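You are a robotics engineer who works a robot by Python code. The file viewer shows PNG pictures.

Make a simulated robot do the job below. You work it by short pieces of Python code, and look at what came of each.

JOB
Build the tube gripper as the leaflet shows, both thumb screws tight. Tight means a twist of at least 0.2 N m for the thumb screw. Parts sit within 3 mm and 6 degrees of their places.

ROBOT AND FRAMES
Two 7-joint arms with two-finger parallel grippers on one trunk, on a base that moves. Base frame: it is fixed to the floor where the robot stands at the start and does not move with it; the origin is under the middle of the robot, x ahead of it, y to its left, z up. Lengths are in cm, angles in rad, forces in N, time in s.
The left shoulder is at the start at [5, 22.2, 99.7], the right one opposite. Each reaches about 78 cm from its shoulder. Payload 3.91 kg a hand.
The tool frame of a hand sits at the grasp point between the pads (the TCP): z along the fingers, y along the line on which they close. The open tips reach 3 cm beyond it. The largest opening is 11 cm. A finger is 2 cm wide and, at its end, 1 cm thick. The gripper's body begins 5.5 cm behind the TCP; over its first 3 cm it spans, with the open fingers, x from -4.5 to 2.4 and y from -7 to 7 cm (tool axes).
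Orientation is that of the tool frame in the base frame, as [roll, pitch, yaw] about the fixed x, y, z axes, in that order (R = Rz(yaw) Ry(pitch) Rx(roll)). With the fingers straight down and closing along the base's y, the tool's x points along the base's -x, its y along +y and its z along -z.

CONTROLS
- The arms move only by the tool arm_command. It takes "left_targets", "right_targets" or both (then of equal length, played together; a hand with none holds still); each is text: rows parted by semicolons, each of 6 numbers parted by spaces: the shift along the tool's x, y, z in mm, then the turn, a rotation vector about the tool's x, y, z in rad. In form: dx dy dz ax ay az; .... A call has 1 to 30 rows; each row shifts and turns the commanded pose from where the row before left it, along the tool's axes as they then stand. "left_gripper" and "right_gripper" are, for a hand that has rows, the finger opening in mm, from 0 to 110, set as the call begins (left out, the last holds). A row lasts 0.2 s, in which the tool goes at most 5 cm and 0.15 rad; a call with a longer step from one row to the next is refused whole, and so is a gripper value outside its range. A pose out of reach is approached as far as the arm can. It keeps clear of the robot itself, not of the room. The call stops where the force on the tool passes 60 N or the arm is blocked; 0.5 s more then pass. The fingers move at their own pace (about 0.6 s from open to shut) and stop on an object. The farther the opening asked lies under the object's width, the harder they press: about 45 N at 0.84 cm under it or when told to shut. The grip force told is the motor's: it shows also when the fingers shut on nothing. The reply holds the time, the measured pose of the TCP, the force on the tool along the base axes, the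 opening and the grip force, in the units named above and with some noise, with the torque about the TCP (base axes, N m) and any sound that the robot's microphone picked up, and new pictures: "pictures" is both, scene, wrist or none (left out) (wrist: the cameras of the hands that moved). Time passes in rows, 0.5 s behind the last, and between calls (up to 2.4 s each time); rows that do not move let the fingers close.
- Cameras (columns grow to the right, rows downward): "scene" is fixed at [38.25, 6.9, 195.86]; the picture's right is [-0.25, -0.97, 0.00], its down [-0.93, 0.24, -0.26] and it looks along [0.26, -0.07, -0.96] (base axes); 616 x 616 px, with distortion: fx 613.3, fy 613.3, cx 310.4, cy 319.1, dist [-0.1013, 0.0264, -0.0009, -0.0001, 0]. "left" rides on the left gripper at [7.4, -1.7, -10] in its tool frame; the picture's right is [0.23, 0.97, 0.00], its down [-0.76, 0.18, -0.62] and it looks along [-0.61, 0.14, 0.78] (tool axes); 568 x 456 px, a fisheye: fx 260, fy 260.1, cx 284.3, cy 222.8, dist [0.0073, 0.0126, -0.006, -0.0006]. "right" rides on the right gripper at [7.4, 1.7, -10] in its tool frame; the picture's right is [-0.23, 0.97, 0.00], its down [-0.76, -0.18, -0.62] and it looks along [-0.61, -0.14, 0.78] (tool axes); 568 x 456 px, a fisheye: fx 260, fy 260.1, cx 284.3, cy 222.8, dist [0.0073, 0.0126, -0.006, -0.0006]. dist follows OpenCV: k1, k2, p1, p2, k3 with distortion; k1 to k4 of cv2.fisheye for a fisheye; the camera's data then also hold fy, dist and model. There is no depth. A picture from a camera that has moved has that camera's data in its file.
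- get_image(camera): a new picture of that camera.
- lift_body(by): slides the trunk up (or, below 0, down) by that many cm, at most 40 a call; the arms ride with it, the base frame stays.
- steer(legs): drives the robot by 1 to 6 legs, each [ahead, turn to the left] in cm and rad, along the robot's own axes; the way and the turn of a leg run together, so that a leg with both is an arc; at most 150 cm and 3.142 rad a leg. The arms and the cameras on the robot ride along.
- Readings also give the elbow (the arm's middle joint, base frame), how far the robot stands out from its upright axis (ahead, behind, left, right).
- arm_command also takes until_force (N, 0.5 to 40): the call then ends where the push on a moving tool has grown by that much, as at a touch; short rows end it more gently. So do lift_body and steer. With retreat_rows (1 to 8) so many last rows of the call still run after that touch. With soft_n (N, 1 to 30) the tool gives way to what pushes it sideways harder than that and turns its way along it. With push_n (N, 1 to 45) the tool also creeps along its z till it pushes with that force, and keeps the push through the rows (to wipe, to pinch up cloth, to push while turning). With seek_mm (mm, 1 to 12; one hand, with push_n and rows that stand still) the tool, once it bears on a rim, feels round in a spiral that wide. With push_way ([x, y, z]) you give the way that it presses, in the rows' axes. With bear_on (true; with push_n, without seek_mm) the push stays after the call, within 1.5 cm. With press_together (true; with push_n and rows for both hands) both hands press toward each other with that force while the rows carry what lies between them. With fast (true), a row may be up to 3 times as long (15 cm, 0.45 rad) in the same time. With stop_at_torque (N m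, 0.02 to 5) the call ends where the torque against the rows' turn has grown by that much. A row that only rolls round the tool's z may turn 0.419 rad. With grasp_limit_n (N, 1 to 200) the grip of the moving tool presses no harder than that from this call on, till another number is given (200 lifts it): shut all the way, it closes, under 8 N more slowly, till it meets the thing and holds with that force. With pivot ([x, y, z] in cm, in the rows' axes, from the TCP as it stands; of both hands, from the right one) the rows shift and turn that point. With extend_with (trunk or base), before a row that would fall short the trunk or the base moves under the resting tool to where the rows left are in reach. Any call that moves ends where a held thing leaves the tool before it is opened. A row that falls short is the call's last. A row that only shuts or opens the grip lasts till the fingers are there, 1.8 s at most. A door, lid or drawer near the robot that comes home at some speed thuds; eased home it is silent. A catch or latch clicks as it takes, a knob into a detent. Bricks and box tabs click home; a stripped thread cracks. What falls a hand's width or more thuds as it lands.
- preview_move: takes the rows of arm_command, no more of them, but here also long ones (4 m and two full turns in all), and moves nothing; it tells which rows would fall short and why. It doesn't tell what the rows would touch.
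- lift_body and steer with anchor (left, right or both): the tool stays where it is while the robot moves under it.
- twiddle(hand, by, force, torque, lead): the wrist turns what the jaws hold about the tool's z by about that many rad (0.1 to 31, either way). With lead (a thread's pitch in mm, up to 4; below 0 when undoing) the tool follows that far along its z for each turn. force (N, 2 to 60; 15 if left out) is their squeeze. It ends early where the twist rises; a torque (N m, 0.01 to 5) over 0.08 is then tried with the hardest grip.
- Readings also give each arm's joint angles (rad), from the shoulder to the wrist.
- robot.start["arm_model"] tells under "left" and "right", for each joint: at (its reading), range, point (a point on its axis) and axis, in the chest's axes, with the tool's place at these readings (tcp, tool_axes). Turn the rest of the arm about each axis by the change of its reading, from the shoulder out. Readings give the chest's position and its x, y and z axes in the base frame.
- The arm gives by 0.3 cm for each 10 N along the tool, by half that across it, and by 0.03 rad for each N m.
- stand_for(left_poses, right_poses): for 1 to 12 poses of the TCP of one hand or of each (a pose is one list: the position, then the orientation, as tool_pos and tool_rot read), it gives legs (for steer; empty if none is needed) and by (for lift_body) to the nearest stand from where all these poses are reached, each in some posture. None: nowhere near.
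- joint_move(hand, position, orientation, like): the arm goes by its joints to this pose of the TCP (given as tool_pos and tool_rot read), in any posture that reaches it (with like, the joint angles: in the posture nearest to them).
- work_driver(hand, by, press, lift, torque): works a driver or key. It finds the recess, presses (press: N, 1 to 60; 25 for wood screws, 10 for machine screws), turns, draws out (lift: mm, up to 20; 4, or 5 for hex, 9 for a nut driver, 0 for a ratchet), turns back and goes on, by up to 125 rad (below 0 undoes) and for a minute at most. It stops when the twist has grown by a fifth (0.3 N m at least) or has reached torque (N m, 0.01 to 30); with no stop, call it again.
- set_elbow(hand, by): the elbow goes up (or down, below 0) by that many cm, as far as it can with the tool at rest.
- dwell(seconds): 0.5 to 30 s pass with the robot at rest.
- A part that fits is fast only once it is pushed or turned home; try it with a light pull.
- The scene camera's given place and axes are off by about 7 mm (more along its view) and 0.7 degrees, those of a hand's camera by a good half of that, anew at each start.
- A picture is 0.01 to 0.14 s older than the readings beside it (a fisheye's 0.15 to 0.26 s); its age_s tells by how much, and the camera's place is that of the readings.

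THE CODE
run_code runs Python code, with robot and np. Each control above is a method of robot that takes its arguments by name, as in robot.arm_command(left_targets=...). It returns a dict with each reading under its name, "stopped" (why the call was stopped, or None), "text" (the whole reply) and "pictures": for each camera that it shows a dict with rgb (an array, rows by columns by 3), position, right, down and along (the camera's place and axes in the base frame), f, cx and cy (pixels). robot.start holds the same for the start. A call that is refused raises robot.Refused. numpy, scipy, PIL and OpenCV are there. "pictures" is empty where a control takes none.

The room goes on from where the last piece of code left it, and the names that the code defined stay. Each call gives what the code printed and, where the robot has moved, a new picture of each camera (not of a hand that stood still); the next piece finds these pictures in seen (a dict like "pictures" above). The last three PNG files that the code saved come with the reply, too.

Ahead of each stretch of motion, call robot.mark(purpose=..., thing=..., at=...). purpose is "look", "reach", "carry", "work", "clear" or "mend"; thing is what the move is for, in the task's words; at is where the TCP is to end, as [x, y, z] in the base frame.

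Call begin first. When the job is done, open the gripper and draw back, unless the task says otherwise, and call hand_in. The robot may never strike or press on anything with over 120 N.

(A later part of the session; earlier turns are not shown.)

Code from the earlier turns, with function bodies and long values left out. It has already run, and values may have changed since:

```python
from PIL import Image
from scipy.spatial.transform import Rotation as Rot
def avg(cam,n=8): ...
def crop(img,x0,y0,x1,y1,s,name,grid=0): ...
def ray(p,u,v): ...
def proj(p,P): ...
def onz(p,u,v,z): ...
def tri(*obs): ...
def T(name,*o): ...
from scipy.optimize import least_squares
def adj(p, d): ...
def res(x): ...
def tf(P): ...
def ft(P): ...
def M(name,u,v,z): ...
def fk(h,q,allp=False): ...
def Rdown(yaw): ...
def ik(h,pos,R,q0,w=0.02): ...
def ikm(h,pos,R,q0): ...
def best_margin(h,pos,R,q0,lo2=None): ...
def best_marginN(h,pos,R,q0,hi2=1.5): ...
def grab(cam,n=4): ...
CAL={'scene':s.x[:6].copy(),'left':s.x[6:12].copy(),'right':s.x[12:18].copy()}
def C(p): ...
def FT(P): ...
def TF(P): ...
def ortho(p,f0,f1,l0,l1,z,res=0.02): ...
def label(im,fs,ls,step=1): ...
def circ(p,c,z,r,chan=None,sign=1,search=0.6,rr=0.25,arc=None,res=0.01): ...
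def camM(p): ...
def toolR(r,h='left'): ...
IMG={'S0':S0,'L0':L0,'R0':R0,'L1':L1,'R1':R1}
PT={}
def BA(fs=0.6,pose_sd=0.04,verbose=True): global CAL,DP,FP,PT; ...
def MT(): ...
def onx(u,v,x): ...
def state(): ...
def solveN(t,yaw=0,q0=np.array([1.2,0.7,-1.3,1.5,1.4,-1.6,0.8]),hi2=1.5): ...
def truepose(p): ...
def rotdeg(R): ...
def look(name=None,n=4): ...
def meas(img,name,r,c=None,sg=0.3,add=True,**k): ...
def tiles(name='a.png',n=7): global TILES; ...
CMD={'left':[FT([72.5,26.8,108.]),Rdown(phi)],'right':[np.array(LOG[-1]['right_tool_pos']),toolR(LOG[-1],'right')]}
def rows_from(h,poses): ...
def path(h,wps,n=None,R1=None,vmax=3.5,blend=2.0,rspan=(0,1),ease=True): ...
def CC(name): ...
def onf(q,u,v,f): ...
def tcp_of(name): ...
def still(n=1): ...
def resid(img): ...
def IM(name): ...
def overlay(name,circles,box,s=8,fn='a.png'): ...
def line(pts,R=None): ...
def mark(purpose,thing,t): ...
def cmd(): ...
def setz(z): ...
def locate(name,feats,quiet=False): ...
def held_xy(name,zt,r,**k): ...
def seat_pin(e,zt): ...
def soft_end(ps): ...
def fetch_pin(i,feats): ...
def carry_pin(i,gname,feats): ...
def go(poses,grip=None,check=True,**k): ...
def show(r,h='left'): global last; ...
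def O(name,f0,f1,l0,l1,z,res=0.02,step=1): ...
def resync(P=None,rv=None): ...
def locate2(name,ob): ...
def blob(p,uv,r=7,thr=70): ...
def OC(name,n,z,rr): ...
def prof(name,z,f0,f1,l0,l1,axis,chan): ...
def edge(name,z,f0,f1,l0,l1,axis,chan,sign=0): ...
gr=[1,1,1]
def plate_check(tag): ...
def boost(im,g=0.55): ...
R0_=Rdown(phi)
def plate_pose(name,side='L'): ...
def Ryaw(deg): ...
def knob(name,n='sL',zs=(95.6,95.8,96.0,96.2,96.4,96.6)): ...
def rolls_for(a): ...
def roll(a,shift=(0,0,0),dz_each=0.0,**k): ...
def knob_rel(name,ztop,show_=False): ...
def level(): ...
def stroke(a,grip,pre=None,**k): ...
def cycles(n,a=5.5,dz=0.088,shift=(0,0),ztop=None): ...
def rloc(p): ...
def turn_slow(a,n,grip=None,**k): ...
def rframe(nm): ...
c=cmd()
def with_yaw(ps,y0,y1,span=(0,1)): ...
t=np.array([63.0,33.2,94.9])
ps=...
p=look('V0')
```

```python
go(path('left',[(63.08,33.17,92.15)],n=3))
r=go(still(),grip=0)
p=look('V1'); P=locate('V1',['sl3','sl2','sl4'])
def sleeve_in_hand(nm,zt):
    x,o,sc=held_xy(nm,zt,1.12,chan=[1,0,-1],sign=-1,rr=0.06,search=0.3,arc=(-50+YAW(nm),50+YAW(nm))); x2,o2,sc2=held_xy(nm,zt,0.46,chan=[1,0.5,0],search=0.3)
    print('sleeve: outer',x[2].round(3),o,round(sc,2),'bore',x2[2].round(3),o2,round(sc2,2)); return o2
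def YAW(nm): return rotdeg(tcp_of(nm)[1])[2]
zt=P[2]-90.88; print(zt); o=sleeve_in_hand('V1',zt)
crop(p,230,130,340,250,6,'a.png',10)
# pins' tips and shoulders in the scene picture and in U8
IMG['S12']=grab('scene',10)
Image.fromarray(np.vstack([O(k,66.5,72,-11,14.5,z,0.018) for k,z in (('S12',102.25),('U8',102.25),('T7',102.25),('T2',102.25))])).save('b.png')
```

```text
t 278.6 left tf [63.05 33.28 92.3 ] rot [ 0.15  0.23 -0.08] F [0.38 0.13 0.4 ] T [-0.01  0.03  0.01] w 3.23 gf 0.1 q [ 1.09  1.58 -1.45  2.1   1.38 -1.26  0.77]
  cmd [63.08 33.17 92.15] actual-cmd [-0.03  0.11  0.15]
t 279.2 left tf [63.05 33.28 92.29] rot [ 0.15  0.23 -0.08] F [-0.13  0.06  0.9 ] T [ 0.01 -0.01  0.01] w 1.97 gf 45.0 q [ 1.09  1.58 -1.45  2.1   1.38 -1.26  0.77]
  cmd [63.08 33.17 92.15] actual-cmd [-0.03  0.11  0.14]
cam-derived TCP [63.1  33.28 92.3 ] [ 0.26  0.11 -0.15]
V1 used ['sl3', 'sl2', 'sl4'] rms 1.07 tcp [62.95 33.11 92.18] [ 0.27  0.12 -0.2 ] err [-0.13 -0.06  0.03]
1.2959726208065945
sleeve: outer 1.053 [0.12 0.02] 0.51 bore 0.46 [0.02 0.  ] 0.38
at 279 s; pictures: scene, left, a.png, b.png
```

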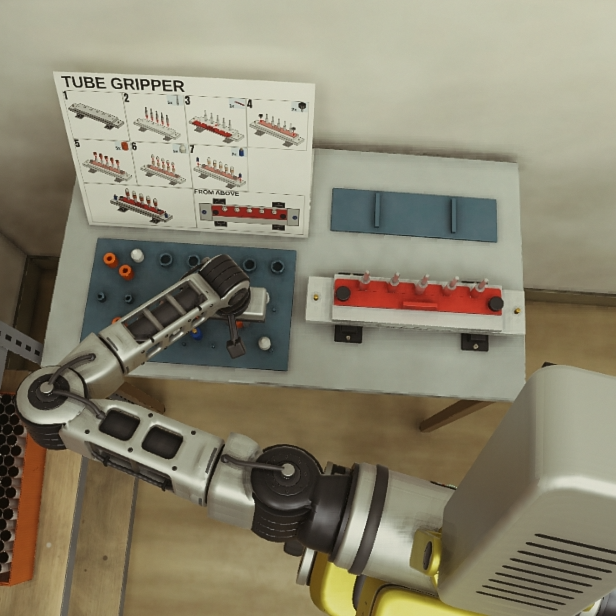

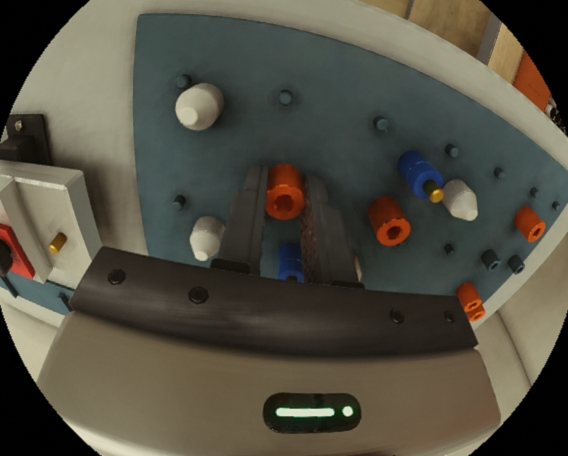

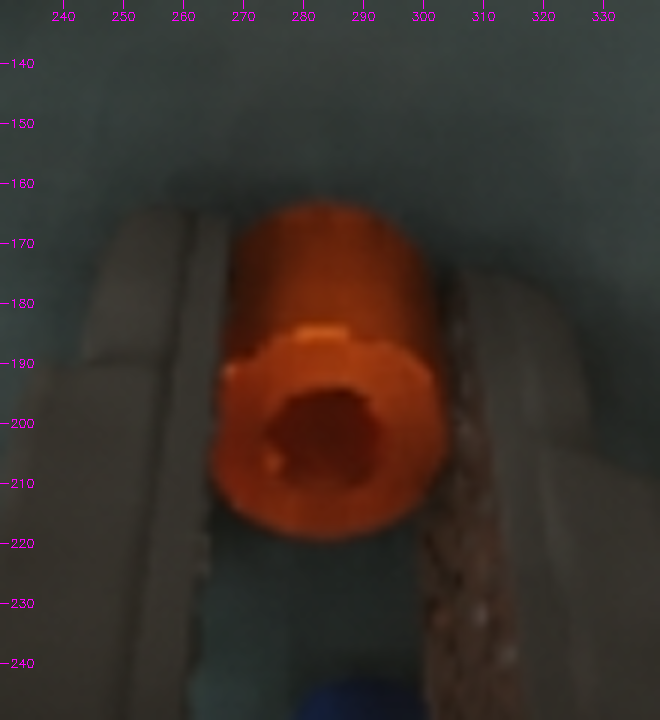

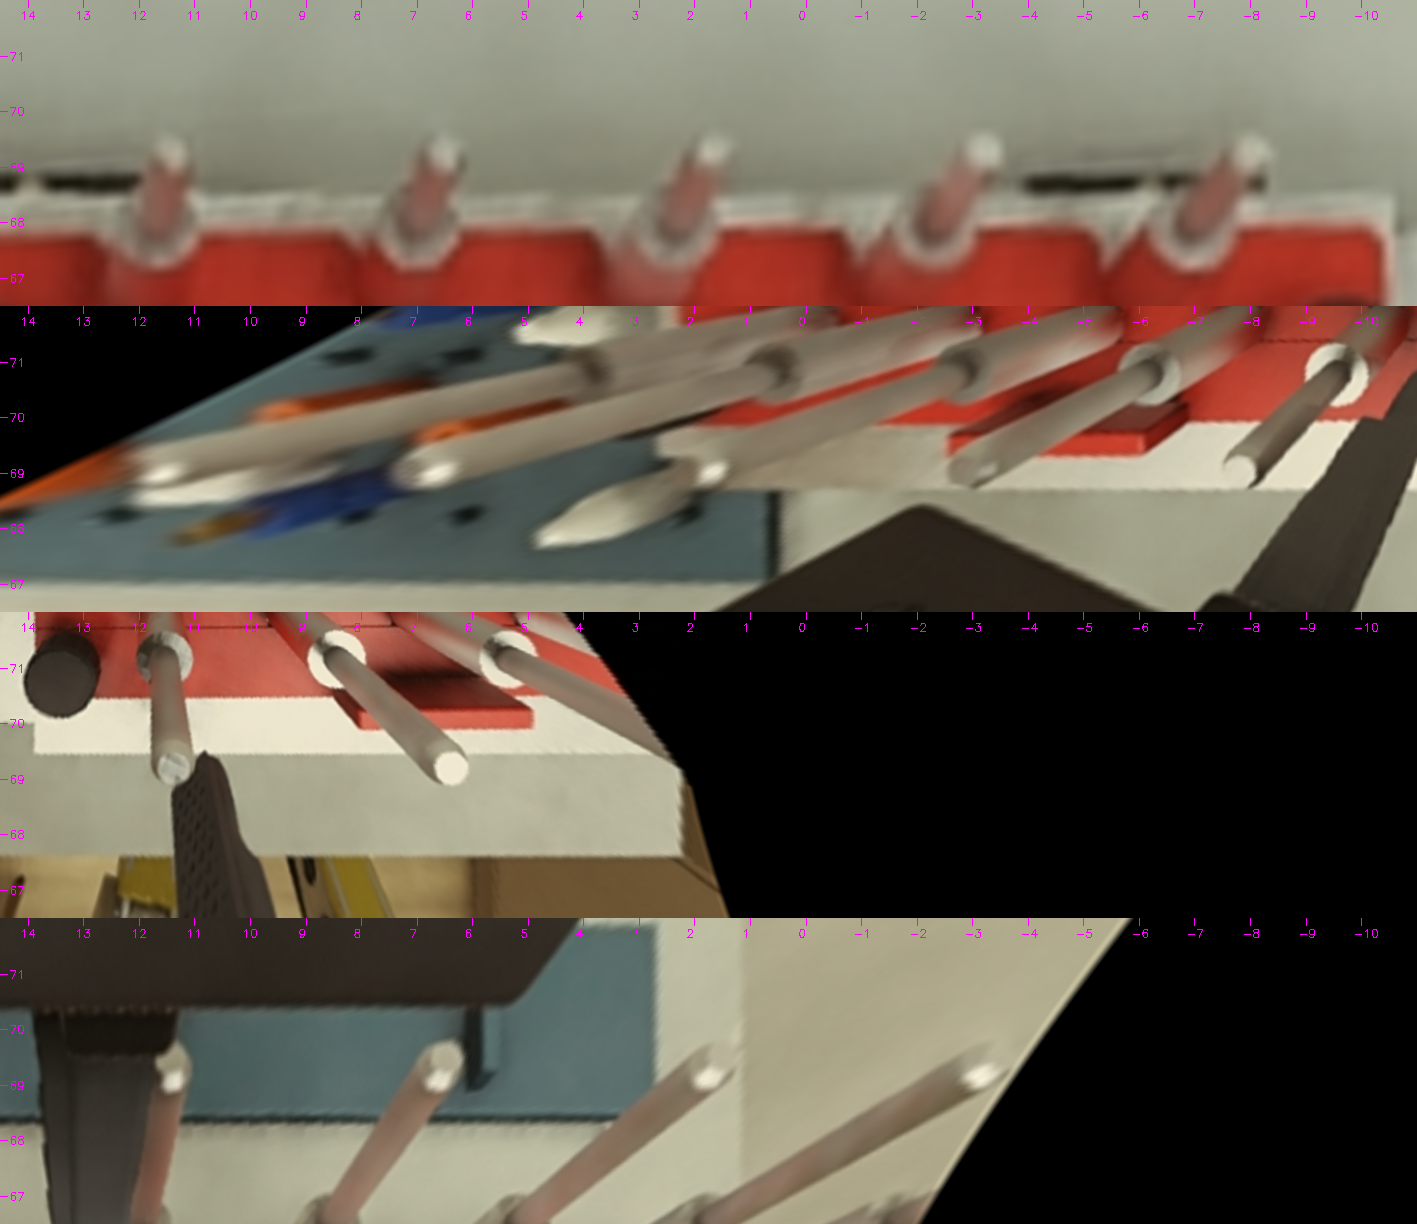

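```python
TIP={i:np.array([69.25,PT['h%d'%i][1]-0.01,102.3]) for i in range(5)}
def carry_to(t,zc=107.6,R1=None,b0=(7,9),settle=3):
    c=cmd()
    ps=path('left',[(c[0],c[1],zc),(t[0],t[1],zc),t],blend=[b0,(4,zc-t[2])],R1=R1,vmax=4.0,rspan=(0.15,0.8))
    return go(ps+[ps[-1]]*settle)
t=np.array([TIP[4][0]+0.02,TIP[4][1]+0.02,106.9]); mark('carry','orange sleeve',[*t[:2],102.6])
r=carry_to(t,b0=(12,18))
p=look('V2')
Image.fromarray(boost(crop(p,200,90,420,250,6,'a.png',10),0.8)).save('a.png')
R4=grab('right',6); crop(R4,350,110,430,170,12,'b.png',5);
```

```text
t 283.5 left tf [ 69.28  -7.9  107.09] rot [ 0.15  0.23 -0.08] F [-0.06 -0.76 -0.3 ] T [ 0.    0.   -0.02] w 1.97 gf 44.7 q [ 1.56  0.22 -1.41  1.44  1.54 -1.74  1.44]
  cmd [ 69.27  -7.97 106.9 ] actual-cmd [0.01 0.07 0.19]
cam-derived TCP [ 69.33  -7.76 107.21] [ 0.29  0.23 -0.12]
at 284 s; pictures: scene, left, a.png, b.png
```

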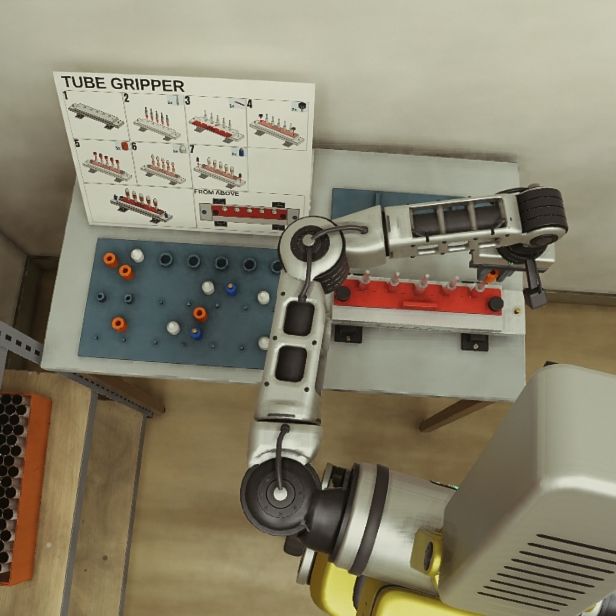

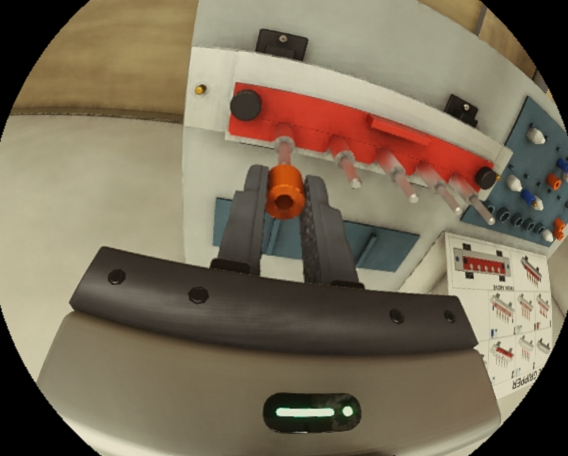

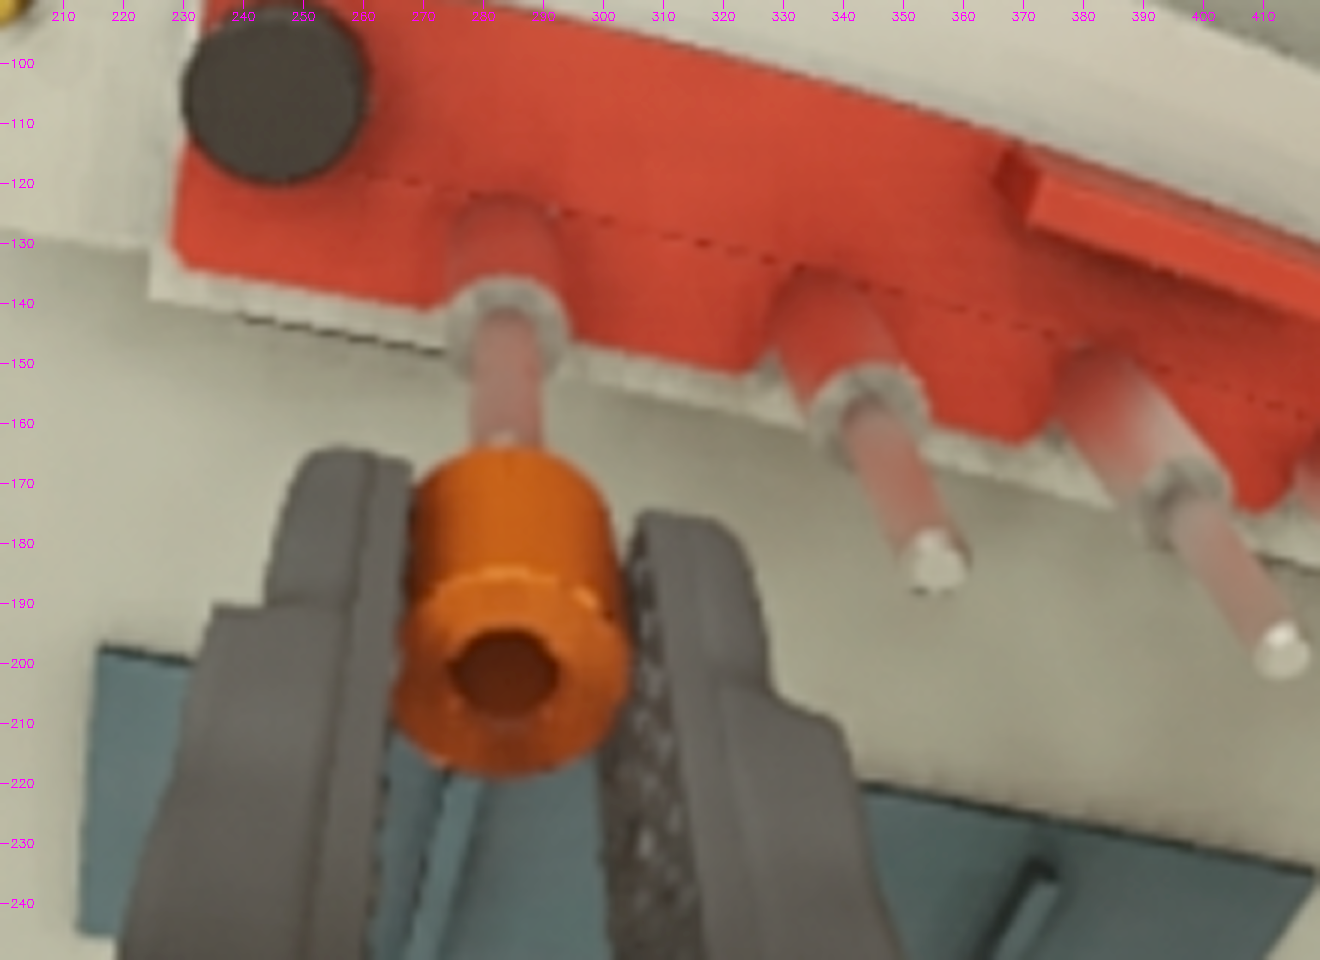

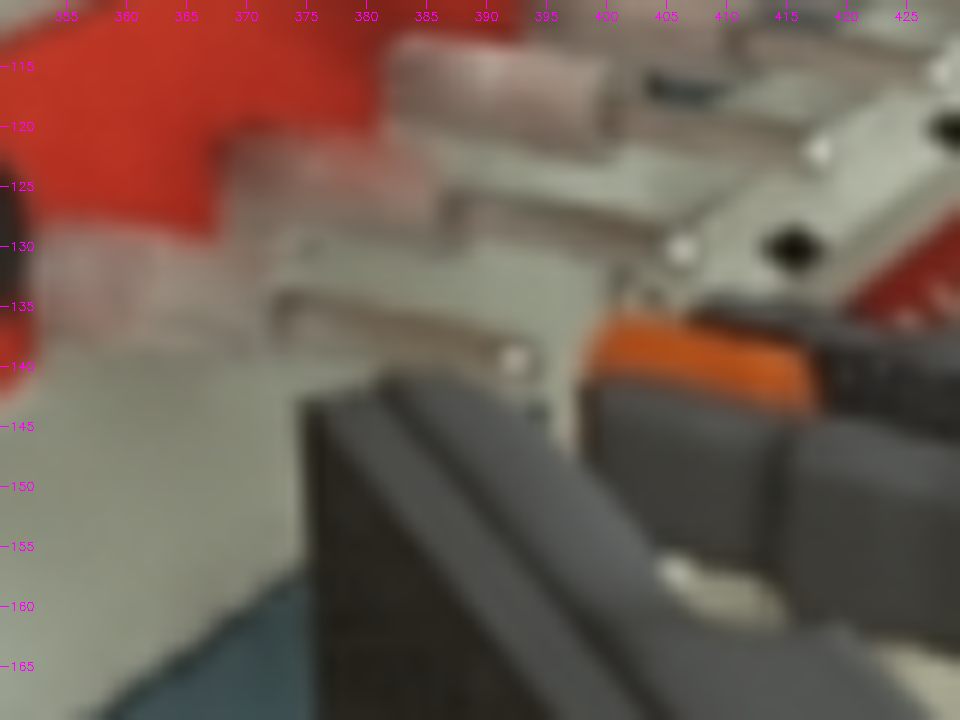

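```python
for i in range(5):
    PT['tip%d'%i]=TIP[i]; PT['sh%d'%i]=np.array([69.24,PT['h%d'%i][1],98.62])
PT['kL']=np.array([*PT['sL'][:2],96.25]); PT['kR']=np.array([*PT['sR'][:2],96.25])
def feat(p,n):
    c=PT[n]; d=c[:2]-TF(p['position'])[:2]; az=np.degrees(np.arctan2(d[1],d[0]))
    if n.startswith('sh'): return circ(p,c[:2],c[2],0.8,chan=[-0.5,0.75,0.75],sign=-1,rr=0.01,search=0.42,arc=(az+95,az+265))
    if n.startswith('tip'): return circ(p,c[:2],c[2],0.31,chan=[0,0.5,0.5],sign=-1,rr=0.05,search=0.42)
    if n[0]=='k': return circ(p,c[:2],c[2],1.25,chan=[1,0,0],rr=0.01,search=0.42,arc=(az-95,az+95))
    if n.startswith('sl'): return circ(p,c[:2],c[2],0.45,chan=[1,0.5,0],search=0.42)
    if n.startswith('top'): return circ(p,c[:2],c[2],1.06,chan=[1,0,-1],sign=-1,rr=0.02,search=0.42,arc=(az-80,az+80))
def locate3(name,feats,minsc=0.2,verbose=True):
    p=IMG[name]; ob=[]
    for n in feats:
        uv=proj(C(p),FT(PT[n]))
        if not(15<uv[0]<553 and 15<uv[1]<250) or np.hypot(uv[0]-284,uv[1]-223)>265: continue
        x,sc,uv=feat(p,n)
        if verbose: print('  ',n,x,x[:2]-PT[n][:2],round(sc,2))
        if sc>minsc: ob.append((n,uv,0.4))
    def res(d): 
        q=adj(p,CAL['left']+d); return np.concatenate([(proj(q,FT(PT[n]))-uv)/sg for n,uv,sg in ob]+[d/np.array([.12]*3+[.001]*3)])
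    s=least_squares(res,np.zeros(6),loss='soft_l1'); DP[name]=s.x; P,R=tcp_of(name)
    print(name,{o[0]:np.round(s.fun[2*i:2*i+2]*0.4,1).tolist() for i,o in enumerate(ob)},'tcp',P,'err',P-cmd()); return P
P=locate3('V2',['kR','kL','sh4','sh3','sh2','tip3','tip2','tip1','tip0'])
o=sleeve_in_hand('V2',1.3)
print('block',edge('V2',94.18,62.7,63.7,-10,-6,0,gr),edge('V2',94.18,71.0,71.9,-12.8,-11.5,0,gr),edge('V2',94.18,63.8,65.3,-13.6,-12.6,1,gr))
x,o3,sc=held_xy('V2',3.95,1.06,chan=[1,0,-1],sign=-1,rr=0.01,search=0.3,arc=(125,235)); print('bottom',x,o3,sc)
```

```text
kR [ 67.38 -11.3    1.25] [-0.04  0.2 ] 0.6
   kL [67.36 15.3   1.26] [-0.09  0.38] 0.44
   sh4 [69.2  -7.77  0.81] [-0.04  0.22] 0.58
   sh3 [69.19 -2.87  0.8 ] [-0.05  0.27] 0.48
   sh2 [69.13  1.94  0.81] [-0.11  0.23] 0.19
   tip3 [69.3  -2.81  0.29] [0.05 0.34] 0.29
   tip2 [69.25  1.93  0.33] [0.   0.23] 0.27
   tip1 [69.17  6.72  0.29] [-0.08  0.18] 0.27
   tip0 [69.03 11.64  0.29] [-0.22  0.26] 0.32
V2 {'kR': [0.2, -0.1], 'kL': [-0.4, 0.0], 'sh4': [0.1, 0.1], 'sh3': [-0.3, 0.0], 'tip3': [-0.7, -1.3], 'tip2': [0.8, -0.3], 'tip1': [0.8, 0.6], 'tip0': [-0.6, 1.6]} tcp [ 69.4   -7.98 107.14] err [ 0.13 -0.01  0.24]
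sleeve: outer 1.053 [0.11 0.02] 0.56 bore 0.465 [0.03 0.01] 0.62
block 63.14 71.421 -13.109
bottom [69.61 -7.91  1.05] [0.21 0.07] 0.6280307769775391
at 284 s; pictures: none, as the robot has not moved
```

```python
print(onf(CC('V0'),283,147.3,63.0-1.06))
resync([69.40,-7.98,107.1])
t=cmd()+[-0.17,-0.01,0]
r=go(line([(t[0],t[1],z) for z in (106.9,106.6,106.3,106.0,105.7,105.3,104.8,104.3,103.8,103.3,102.9,102.6,102.4,102.2,102.0,101.8,101.6)]),until_force=8)
p=look('V3'); z=(r['left_tool_pos'][2]+p['position'][2]-10)/2; setz(z); print(z)
Image.fromarray(boost(crop(p,200,110,420,270,5,'a.png',10),0.8)).save('a.png')
R4=grab('right',6); crop(R4,350,110,430,170,12,'b.png',5);
```

```text
[61.94 33.01 88.69]
t 287.5 left tf [ 69.08  -7.95 102.19] rot [ 0.15  0.23 -0.08] F [0.12 0.57 0.4 ] T [-0.   -0.02  0.01] w 1.97 gf 45.1 q [ 1.47  0.23 -1.45  1.46  1.47 -1.66  1.44]
  > stopped in row 17 (left hand): the force on the tool changed by as much as was asked; the commanded pose now lies on the row's line, as far along as the tool got
  cmd [ 69.23  -7.99 101.6 ] actual-cmd [-0.15  0.04  0.59]
cam-derived TCP [ 69.18  -8.01 102.15] [ 0.21  0.13 -0.09]
102.175
at 287 s; pictures: scene, left, a.png, b.png
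```

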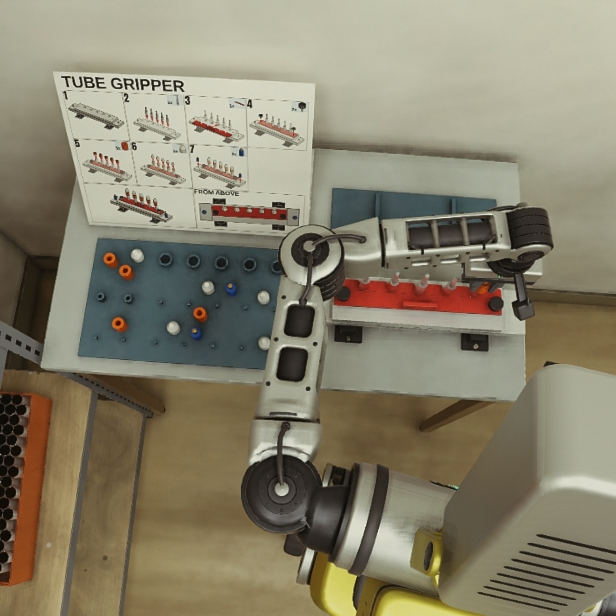

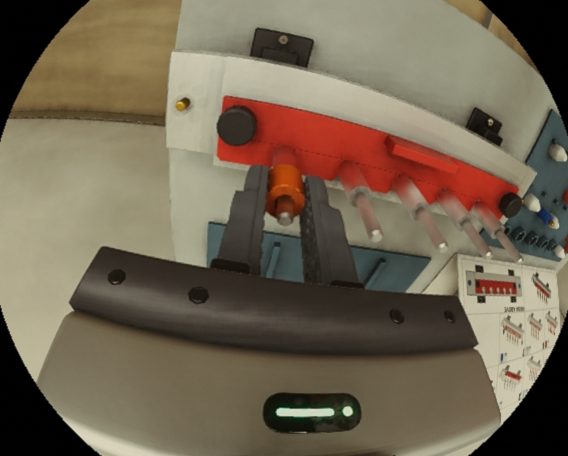

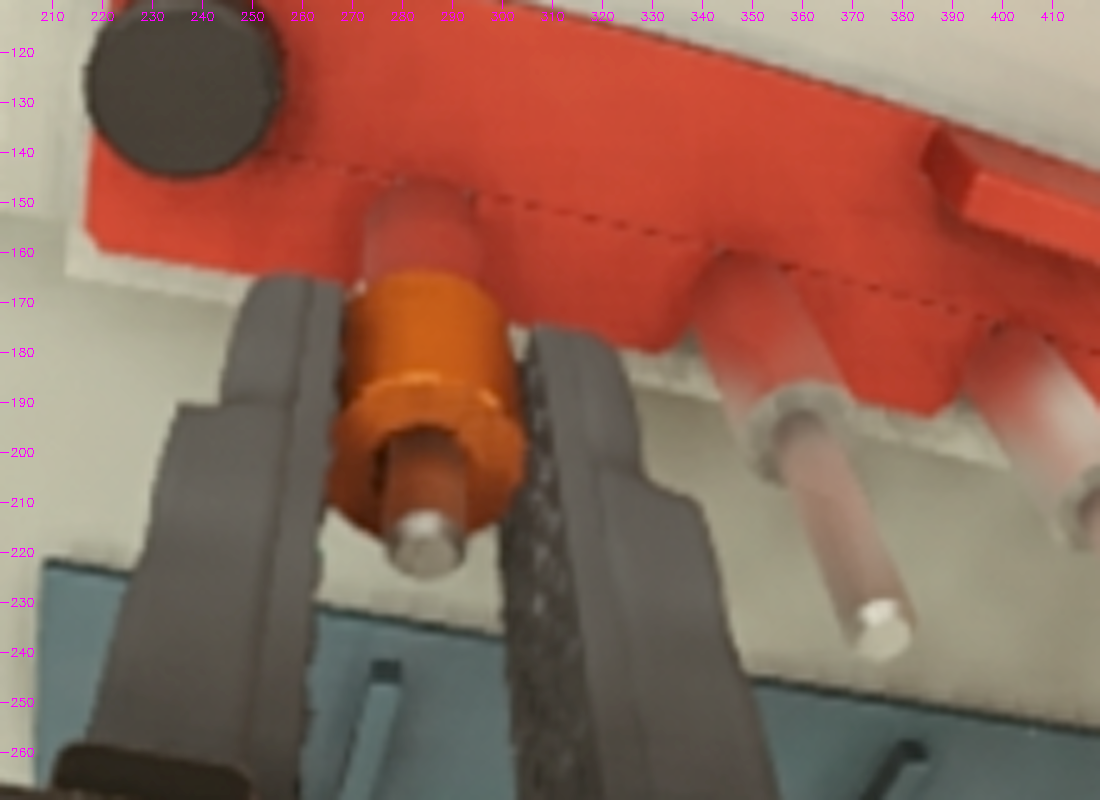

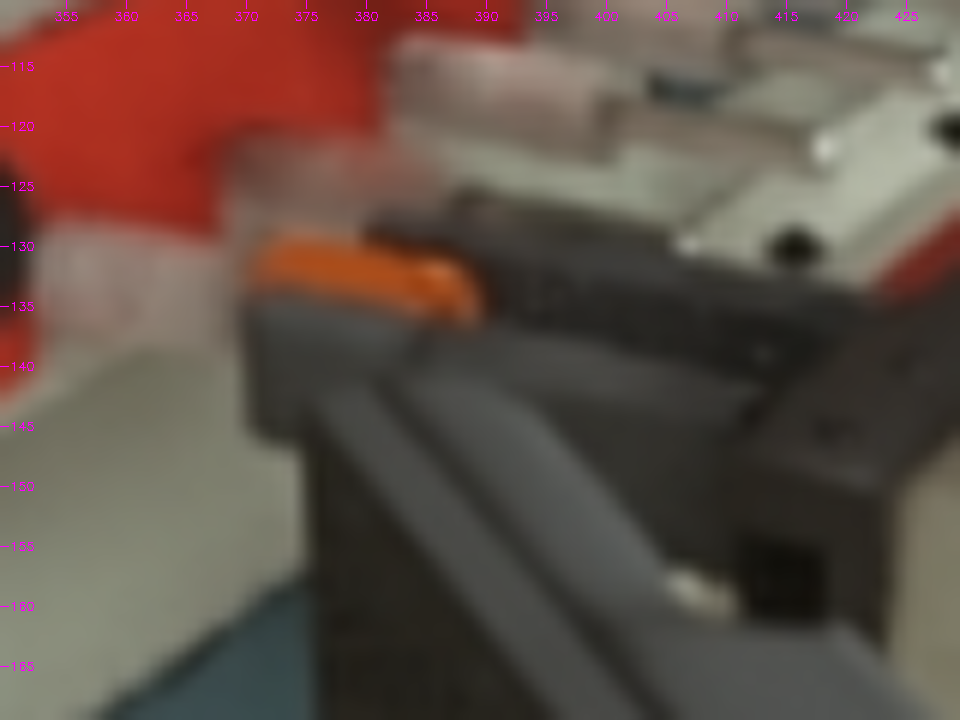

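```python
def release(thing,opening=30):
    mark('clear',thing,cmd()); go(still(),grip=opening)
def approach(thing,xy,zh,zg,yaw=0,opening=None,back=True,zmid=None):
    c=cmd(); t=np.array([xy[0],xy[1],zh]); mark('reach',thing,[*xy,zg])
    w=([(65.6,c[1],c[2]+0.2)] if back else [])+[(65.6+(t[0]-65.6)*0.2,21,zmid or min(c[2],101.5)),(t[0],t[1],zh+2.6),t]
    bl=([(1.0,3)] if back else [])+[(5,4),(4,2)]
    ps=path('left',w,R1=Ryaw(yaw),blend=bl,vmax=4.0,rspan=(0.35,0.9))
    return go(ps+[ps[-1]]*2,grip=opening)
def aim_sleeve(nm,n):
    p=look(nm); DP[nm]=np.zeros(6); P,R=tcp_of(nm); Pm=(P+TF(last['left_tool_pos'])+cmd())/3
    DP[nm]=np.r_[camM(p).T@FT([0,0,Pm[2]-P[2]]),0,0,0]; P,R=tcp_of(nm)
    x,sc,uv=circ(IM(nm),PT[n][:2],90.88,0.45,chan=[1,0.5,0],search=0.7); d=x[:2]-P[:2]; print(n,'rel',d,round(sc,2),'mean pose',Pm)
    assert sc>0.4 and np.linalg.norm(d)<0.7
    return d,Pm
def pick_sleeve(n,yaw=0):
    approach('orange sleeve',PT[n][:2],94.7,92.2,yaw,opening=32)
    d,Pm=aim_sleeve('W0',n); resync([*(PT[n][:2]-d),Pm[2]])
    go(path('left',[(*PT[n][:2],92.2)],n=3))
    r=go(still(),grip=0); assert 1.85<r['left_grip_width']<2.15
    p=look('W1'); DP['W1']=np.zeros(6); z=(TF(truepose(p)[0])[2]+r['left_tool_pos'][2]+cmd()[2])/3
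    return z-90.88
def hover_sleeve(i,zt,feats):
    t=np.array([TIP[i][0]-0.03,TIP[i][1],102.3+0.65+zt+2.27]); mark('carry','orange sleeve',[*t[:2],100.9+zt])
    carry_to(t,zc=t[2]+0.8,R1=R0_,b0=(11,16))
    p=look('W2'); P=locate3('W2',feats,verbose=False); o=sleeve_in_hand('W2',zt)
    e=P[:2]+o+[0.03,0]-TIP[i][:2]; print('error',e)
    Image.fromarray(boost(crop(p,180,90,400,250,4,'a.png',10),0.8)).save('a.png')
    resync(P); return e
def seat_sleeve(e,zt):
    t=cmd()-[*e,0]; zs=100.88+zt
    r=go(line([(t[0],t[1],zs+dz) for dz in (4.1,3.8,3.55,3.3,2.9,2.4,1.9,1.4,0.9,0.5,0.2,0,-0.2,-0.35,-0.5,-0.65)]),until_force=8)
    p=look('W3'); z=(r['left_tool_pos'][2]+p['position'][2]-10)/2; setz(z); print('z',z,'expected',zs)
    Image.fromarray(boost(crop(p,150,110,420,270,3,'b.png',20),0.8)).save('b.png')
    return z-zs
resync(None,[0.05,0.12,-0.12])
release('orange sleeve'); zt=pick_sleeve('sl3')
e=hover_sleeve(3,zt,['kR','kL','sh3','sh2','tip4','tip2','tip1','tip0'])
```

```text
t 288.0 left tf [ 69.09  -7.95 102.17] rot [ 0.15  0.23 -0.08] F [-0.41 -0.03  0.4 ] T [0.02 0.01 0.04] w 2.95 gf 0.0 q [ 1.47  0.23 -1.45  1.46  1.47 -1.66  1.44]
  cmd [ 69.23  -7.99 102.17] actual-cmd [-0.14  0.04 -0.  ]
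t 292.4 left tf [63.36 40.1  94.73] rot [0.09 0.11 0.38] F [0.44 0.89 0.  ] T [-0.03 -0.01 -0.01] w 3.18 gf 0.0 q [ 1.15  1.73 -1.43  1.99  1.52 -1.3   0.5 ]
  cmd [63.63 40.05 94.7 ] actual-cmd [-0.26  0.06  0.03]
cam-derived TCP [63.43 40.11 94.61] [0.1  0.15 0.35]
sl3 rel [ 0.31 -0.05] 0.53 mean pose [63.47 40.09 94.68]
t 293.4 left tf [63.74 40.19 92.14] rot [0.09 0.11 0.38] F [ 0.51 -0.25  0.2 ] T [-0.    0.01  0.01] w 3.18 gf 0.1 q [ 1.11  1.69 -1.47  1.96  1.48 -1.22  0.51]
  cmd [63.63 40.05 92.2 ] actual-cmd [ 0.12  0.14 -0.06]
t 294.0 left tf [63.74 40.19 92.15] rot [0.09 0.11 0.38] F [0.5 0.7 0.2] T [-0.01  0.01  0.05] w 2.02 gf 44.7 q [ 1.11  1.69 -1.47  1.96  1.48 -1.22  0.51]
  cmd [63.63 40.05 92.2 ] actual-cmd [ 0.12  0.14 -0.05]
cam-derived TCP [63.84 40.17 92.2 ] [0.17 0.08 0.32]
t 298.7 left tf [ 69.48  -3.26 106.46] rot [0.09 0.11 0.38] F [ 0.73 -0.91 -0.4 ] T [ 0.01  0.04 -0.02] w 2.02 gf 45.5 q [ 1.56  0.38 -1.39  1.6   1.56 -1.74  1.44]
  cmd [ 69.22  -3.15 106.52] actual-cmd [ 0.26 -0.11 -0.06]
cam-derived TCP [ 69.54  -3.22 106.63] [ 0.07 -0.01  0.3 ]
W2 {'kR': [0.2, -0.2], 'kL': [-0.1, -0.1], 'sh3': [-0.2, -0.2], 'sh2': [-0.3, 0.3], 'tip4': [-0.1, -0.4], 'tip2': [0.5, 1.2], 'tip1': [0.6, 0.5], 'tip0': [-1.0, -0.6]} tcp [ 69.43  -3.29 106.6 ] err [ 0.21 -0.14  0.07]
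sleeve: outer 1.053 [0.05 0.03] 0.62 bore 0.485 [-0.04  0.03] 0.62
error [ 0.18 -0.1 ]
at 299 s; pictures: scene, left, a.png
```

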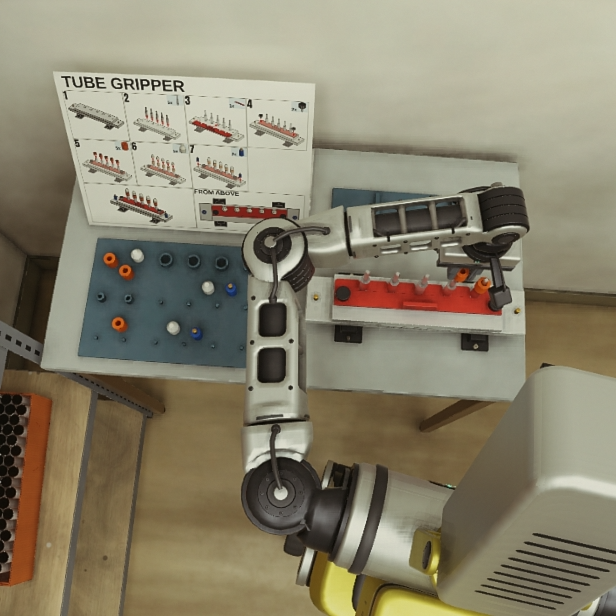

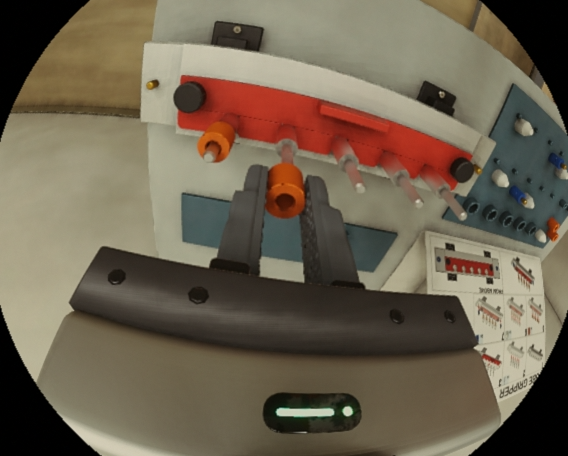

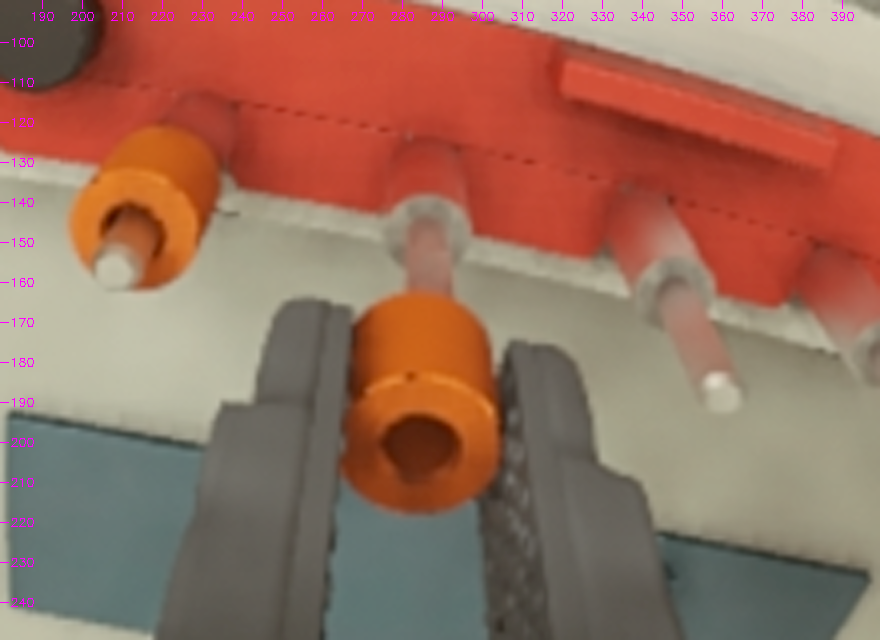

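```python
resync(None,[0.0,0.0,0.33])
dz=seat_sleeve(e,zt); assert abs(dz)<0.2
release('orange sleeve'); zt=pick_sleeve('sl2')
e=hover_sleeve(2,zt,['kR','kL','sh2','sh1','tip4','tip3','tip1','tip0'])
assert np.linalg.norm(e)<0.4
dz=seat_sleeve(e,zt)
```

```text
t 302.4 left tf [ 69.17  -3.07 102.1 ] rot [0.09 0.   0.38] F [ 0.92 -0.53  0.2 ] T [0.03 0.   0.02] w 2.02 gf 45.6 q [ 1.47  0.39 -1.43  1.62  1.49 -1.68  1.45]
  > stopped in row 16 (left hand): the force on the tool changed by as much as was asked; the commanded pose now lies on the row's line, as far along as the tool got
  cmd [ 69.26  -3.18 101.53] actual-cmd [-0.09  0.11  0.57]
cam-derived TCP [ 69.38  -2.96 102.05] [0.11 0.09 0.27]
z 102.08 expected 102.18487203519834
t 302.9 left tf [ 69.16  -3.08 102.09] rot [0.09 0.   0.38] F [-0.6   0.22 -0.2 ] T [-0.01 -0.   -0.02] w 3.03 gf 0.1 q [ 1.47  0.39 -1.43  1.62  1.49 -1.68  1.45]
  cmd [ 69.26  -3.18 102.08] actual-cmd [-0.1   0.11  0.01]
t 307.8 left tf [60.83 54.61 94.57] rot [-0.09  0.17 -0.31] F [-0.51  1.2   0.5 ] T [-0.05 -0.01 -0.02] w 3.24 gf 0.1 q [ 1.23  1.88 -1.57  1.64  1.66 -1.24 -0.04]
  cmd [60.72 54.47 94.7 ] actual-cmd [ 0.1   0.14 -0.13]
cam-derived TCP [60.86 54.72 94.62] [-0.09  0.2  -0.41]
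sl2 rel [-0.1  -0.27] 0.53 mean pose [60.8  54.6  94.63]
t 308.9 left tf [60.81 54.39 92.21] rot [-0.09  0.17 -0.31] F [ 0.03 -0.09 -0.2 ] T [0.02 0.01 0.02] w 3.24 gf 0.0 q [ 1.2   1.86 -1.63  1.63  1.66 -1.16 -0.03]
  cmd [60.72 54.47 92.2 ] actual-cmd [ 0.09 -0.08  0.01]
t 309.4 left tf [60.81 54.4  92.19] rot [-0.09  0.17 -0.31] F [-1.14  0.25  0.1 ] T [-0.02 -0.01  0.01] w 2.02 gf 45.0 q [ 1.2   1.86 -1.63  1.63  1.66 -1.15 -0.04]
  cmd [60.72 54.47 92.2 ] actual-cmd [ 0.09 -0.07 -0.01]
cam-derived TCP [60.83 54.48 92.16] [-0.05  0.09 -0.3 ]
t 314.5 left tf [ 68.92   1.39 106.52] rot [-0.09  0.11 -0.31] F [-0.38 -0.13 -0.4 ] T [-0.04 -0.04  0.04] w 2.02 gf 44.4 q [ 1.5   0.53 -1.34  1.74  1.54 -1.77  1.42]
  cmd [ 69.22   1.7  106.52] actual-cmd [-0.3  -0.31 -0.  ]
cam-derived TCP [ 69.12   1.47 106.63] [-0.13  0.11 -0.2 ]
W2 {'kR': [0.9, -0.4], 'kL': [0.2, 0.4], 'sh2': [0.1, 0.1], 'sh1': [0.5, -0.2], 'tip4': [-0.6, 0.9], 'tip3': [-0.2, 0.6], 'tip1': [-0.1, -1.4], 'tip0': [-0.6, -0.5]} tcp [ 69.08   1.34 106.59] err [-0.14 -0.36  0.07]
sleeve: outer 1.053 [0.26 0.02] 0.6 bore 0.473 [0.17 0.02] 0.66
error [ 0.03 -0.34]
t 318.4 left tf [ 69.05   1.89 102.13] rot [-0.09  0.11 -0.31] F [-0.47 -1.11  1.2 ] T [-0.03 -0.    0.03] w 2.02 gf 45.4 q [ 1.41  0.55 -1.38  1.76  1.46 -1.7   1.4 ]
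  > stopped in row 16 (left hand): the force on the tool changed by as much as was asked; the commanded pose now lies on the row's line, as far along as the tool got
  cmd [ 69.05   1.68 101.53] actual-cmd [-0.01  0.21  0.6 ]
cam-derived TCP [ 69.12   1.92 102.07] [-0.25  0.06 -0.3 ]
z 102.11 expected 102.18254014713214
at 318 s; pictures: scene, left, a.png, b.png
```

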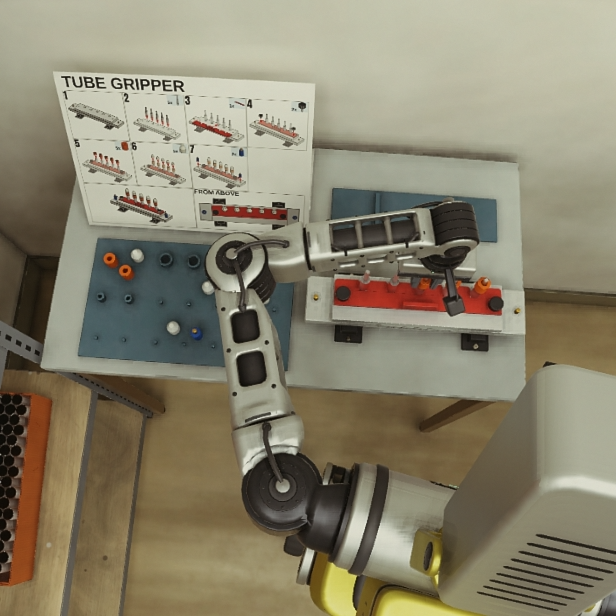

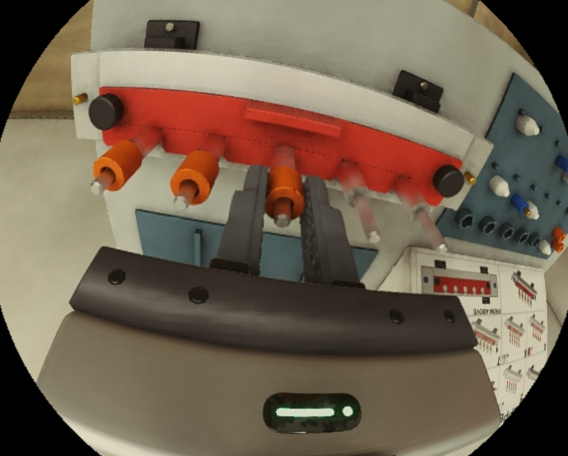

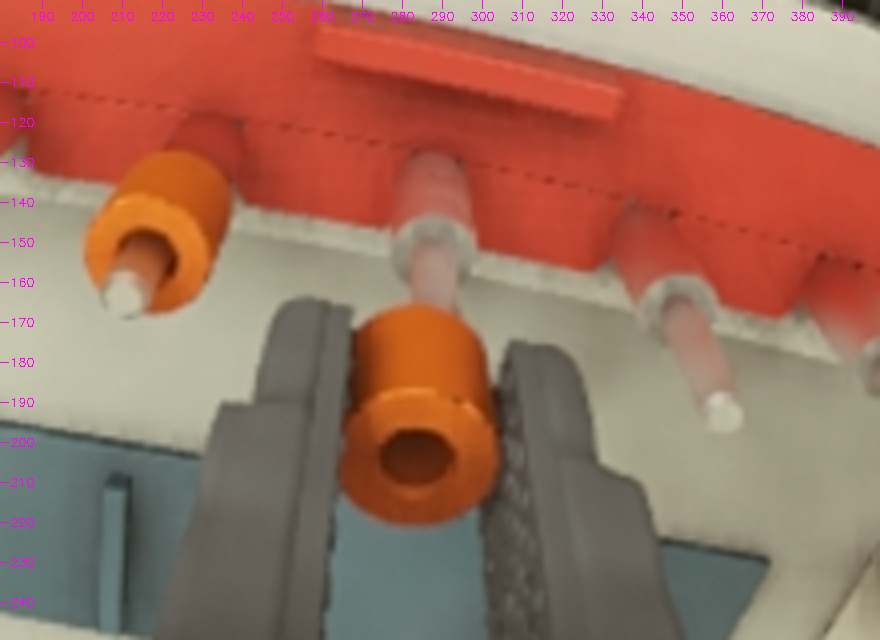

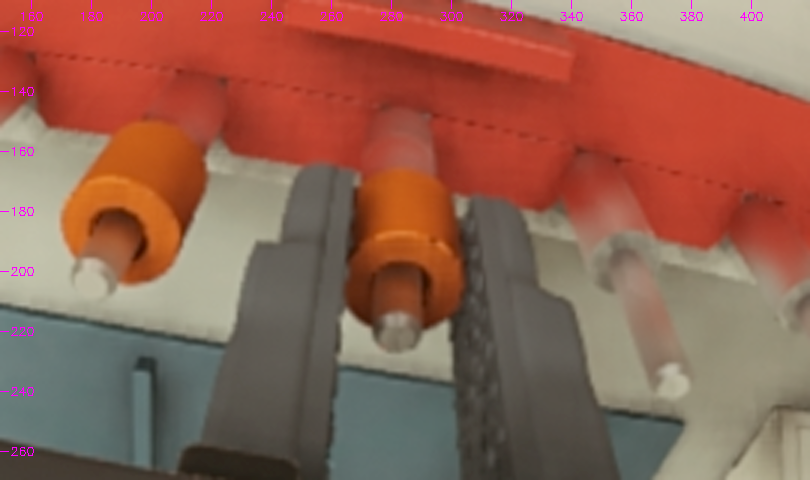

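```python
assert abs(dz)<0.2
resync(None,[-0.05,0.0,-0.15])
release('orange sleeve'); zt=pick_sleeve('sl5',yaw=25)
e=hover_sleeve(1,zt,['kR','kL','sh1','sh0','tip4','tip3','tip2','tip0'])
assert np.linalg.norm(e)<0.5
dz=seat_sleeve(e,zt); assert abs(dz)<0.2
release('orange sleeve'); zt=pick_sleeve('sl4',yaw=10)
e=hover_sleeve(0,zt,['kR','kL','sh0','tip4','tip3','tip2','tip1'])
assert np.linalg.norm(e)<0.5
dz=seat_sleeve(e,zt)
```

```text
t 318.9 left tf [ 69.05   1.88 102.12] rot [-0.09  0.17 -0.31] F [-0.22  0.03  0.  ] T [ 0.02 -0.03 -0.03] w 3.0 gf 0.0 q [ 1.41  0.55 -1.38  1.76  1.46 -1.7   1.4 ]
  cmd [ 69.05   1.68 102.11] actual-cmd [-0.    0.2   0.01]
t 323.8 left tf [72.91 58.2  94.69] rot [ 0.11 -0.09 24.91] F [-0.54  0.03 -0.4 ] T [-0.02 -0.02  0.01] w 3.23 gf 0.1 q [ 1.07  1.43 -1.24  0.97  1.61 -1.4   0.18]
  cmd [72.84 57.98 94.7 ] actual-cmd [ 0.07  0.22 -0.01]
cam-derived TCP [72.84 58.13 94.75] [ 0.09 -0.1  24.86]
sl5 rel [ 0.04 -0.34] 0.64 mean pose [72.86 58.11 94.71]
t 324.8 left tf [72.95 57.94 92.21] rot [ 0.11 -0.09 24.91] F [0.09 0.03 0.1 ] T [ 0.01 -0.01 -0.01] w 3.23 gf 0.0 q [ 1.02  1.41 -1.26  0.96  1.64 -1.32  0.19]
  cmd [72.84 57.98 92.2 ] actual-cmd [ 0.11 -0.04  0.01]
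t 325.3 left tf [72.95 57.94 92.2 ] rot [ 0.11 -0.09 24.91] F [ 0.19  0.7  -0.1 ] T [-0.    0.03  0.01] w 1.99 gf 45.5 q [ 1.02  1.41 -1.26  0.96  1.64 -1.32  0.19]
  cmd [72.84 57.98 92.2 ] actual-cmd [ 0.11 -0.04  0.  ]
cam-derived TCP [72.88 57.95 92.05] [ 0.1   0.03 24.87]
t 330.4 left tf [ 69.22   6.31 106.46] rot [-0.21  0.06  0.09] F [-0.57  0.44 -0.7 ] T [0.03 0.04 0.02] w 1.99 gf 45.1 q [ 1.5   0.68 -1.32  1.83  1.57 -1.78  1.36]
  cmd [ 69.22   6.54 106.49] actual-cmd [ 0.   -0.22 -0.03]
cam-derived TCP [ 69.31   6.4  106.48] [-0.23  0.01  0.02]
W2 {'kR': [1.0, -0.1], 'kL': [0.2, 0.1], 'sh1': [0.2, -0.2], 'sh0': [0.1, -0.2], 'tip4': [-0.5, 0.8], 'tip3': [-0.4, 0.8], 'tip2': [0.1, 0.0], 'tip0': [-0.5, -1.3]} tcp [ 69.25   6.27 106.63] err [ 0.03 -0.27  0.14]
sleeve: outer 1.053 [0.25 0.01] 0.56 bore 0.475 [0.15 0.02] 0.63
error [ 0.18 -0.25]
t 334.0 left tf [ 69.1    6.63 102.1 ] rot [-0.21  0.06  0.09] F [-0.73 -0.04  0.2 ] T [-0.02 -0.01 -0.03] w 1.99 gf 45.3 q [ 1.41  0.7  -1.36  1.86  1.48 -1.7   1.35]
  > stopped in row 16 (left hand): the force on the tool changed by as much as was asked; the commanded pose now lies on the row's line, as far along as the tool got
  cmd [ 69.07   6.52 101.5 ] actual-cmd [0.03 0.11 0.6 ]
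cam-derived TCP [ 69.15   6.59 102.11] [-0.17 -0.01 -0.06]
z 102.10499999999999 expected 102.15073777661424
t 334.6 left tf [ 69.12   6.64 102.09] rot [-0.21  0.06  0.09] F [ 1.26  0.64 -0.3 ] T [ 0.01 -0.02 -0.01] w 3.0 gf 0.1 q [ 1.41  0.7  -1.36  1.86  1.48 -1.7   1.35]
  cmd [ 69.07   6.52 102.1 ] actual-cmd [ 0.06  0.12 -0.01]
t 338.9 left tf [70.76 54.67 94.46] rot [ 0.15 -0.04 10.01] F [-0.03 -0.22  0.4 ] T [0.03 0.02 0.02] w 3.17 gf 0.1 q [ 1.06  1.55 -1.31  1.25  1.64 -1.34  0.09]
  cmd [70.69 54.66 94.7 ] actual-cmd [ 0.07  0.01 -0.24]
cam-derived TCP [70.89 54.73 94.47] [ 0.08 -0.08  9.86]
sl4 rel [ 0.07 -0.05] 0.7 mean pose [70.78 54.69 94.54]
t 339.9 left tf [70.83 54.62 92.34] rot [ 0.04 -0.05 10.01] F [-0.35  0.09 -0.4 ] T [-0.01 -0.   -0.04] w 3.17 gf 0.1 q [ 1.03  1.52 -1.33  1.23  1.65 -1.27  0.08]
  cmd [70.69 54.66 92.2 ] actual-cmd [ 0.14 -0.04  0.14]
t 340.4 left tf [70.82 54.63 92.32] rot [ 0.15 -0.04 10.01] F [-0.25 -0.51 -1.  ] T [ 0.01  0.01 -0.02] w 2.01 gf 45.1 q [ 1.03  1.52 -1.33  1.23  1.65 -1.27  0.09]
  cmd [70.69 54.66 92.2 ] actual-cmd [ 0.13 -0.03  0.12]
cam-derived TCP [70.8  54.66 92.2 ] [ 0.05 -0.03  9.83]
t 344.9 left tf [ 69.3   11.47 106.56] rot [-0.44 -0.    0.04] F [0.28 0.1  0.1 ] T [ 0.01  0.   -0.01] w 2.01 gf 45.0 q [ 1.45  0.84 -1.27  1.91  1.57 -1.79  1.28]
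  cmd [ 69.22  11.38 106.58] actual-cmd [ 0.08  0.09 -0.02]
cam-derived TCP [ 69.26  11.45 106.53] [-0.24 -0.16  0.02]
W2 {'kR': [1.0, -0.3], 'kL': [0.3, -0.2], 'sh0': [-0.2, -0.2], 'tip4': [0.0, 0.3], 'tip3': [-0.1, 0.2], 'tip2': [-0.1, 0.5], 'tip1': [-0.1, -0.1]} tcp [ 69.32  11.35 106.58] err [ 0.1  -0.04  0.  ]
sleeve: outer 1.053 [0.11 0.02] 0.62 bore 0.469 [0.02 0.01] 0.6
error [ 0.12 -0.03]
t 348.7 left tf [ 69.33  11.43 102.2 ] rot [-0.32 -0.    0.04] F [-0.1  0.6  0.6] T [0.04 0.03 0.01] w 2.01 gf 45.2 q [ 1.36  0.86 -1.31  1.93  1.48 -1.71  1.27]
  > stopped in row 16 (left hand): the force on the tool changed by as much as was asked; the commanded pose now lies on the row's line, as far along as the tool got
  cmd [ 69.2   11.37 101.59] actual-cmd [0.13 0.06 0.61]
cam-derived TCP [ 69.34  11.41 102.16] [-0.27 -0.17 -0.05]
z 102.17500000000001 expected 102.23866990095576
at 349 s; pictures: scene, left, a.png, b.png
```

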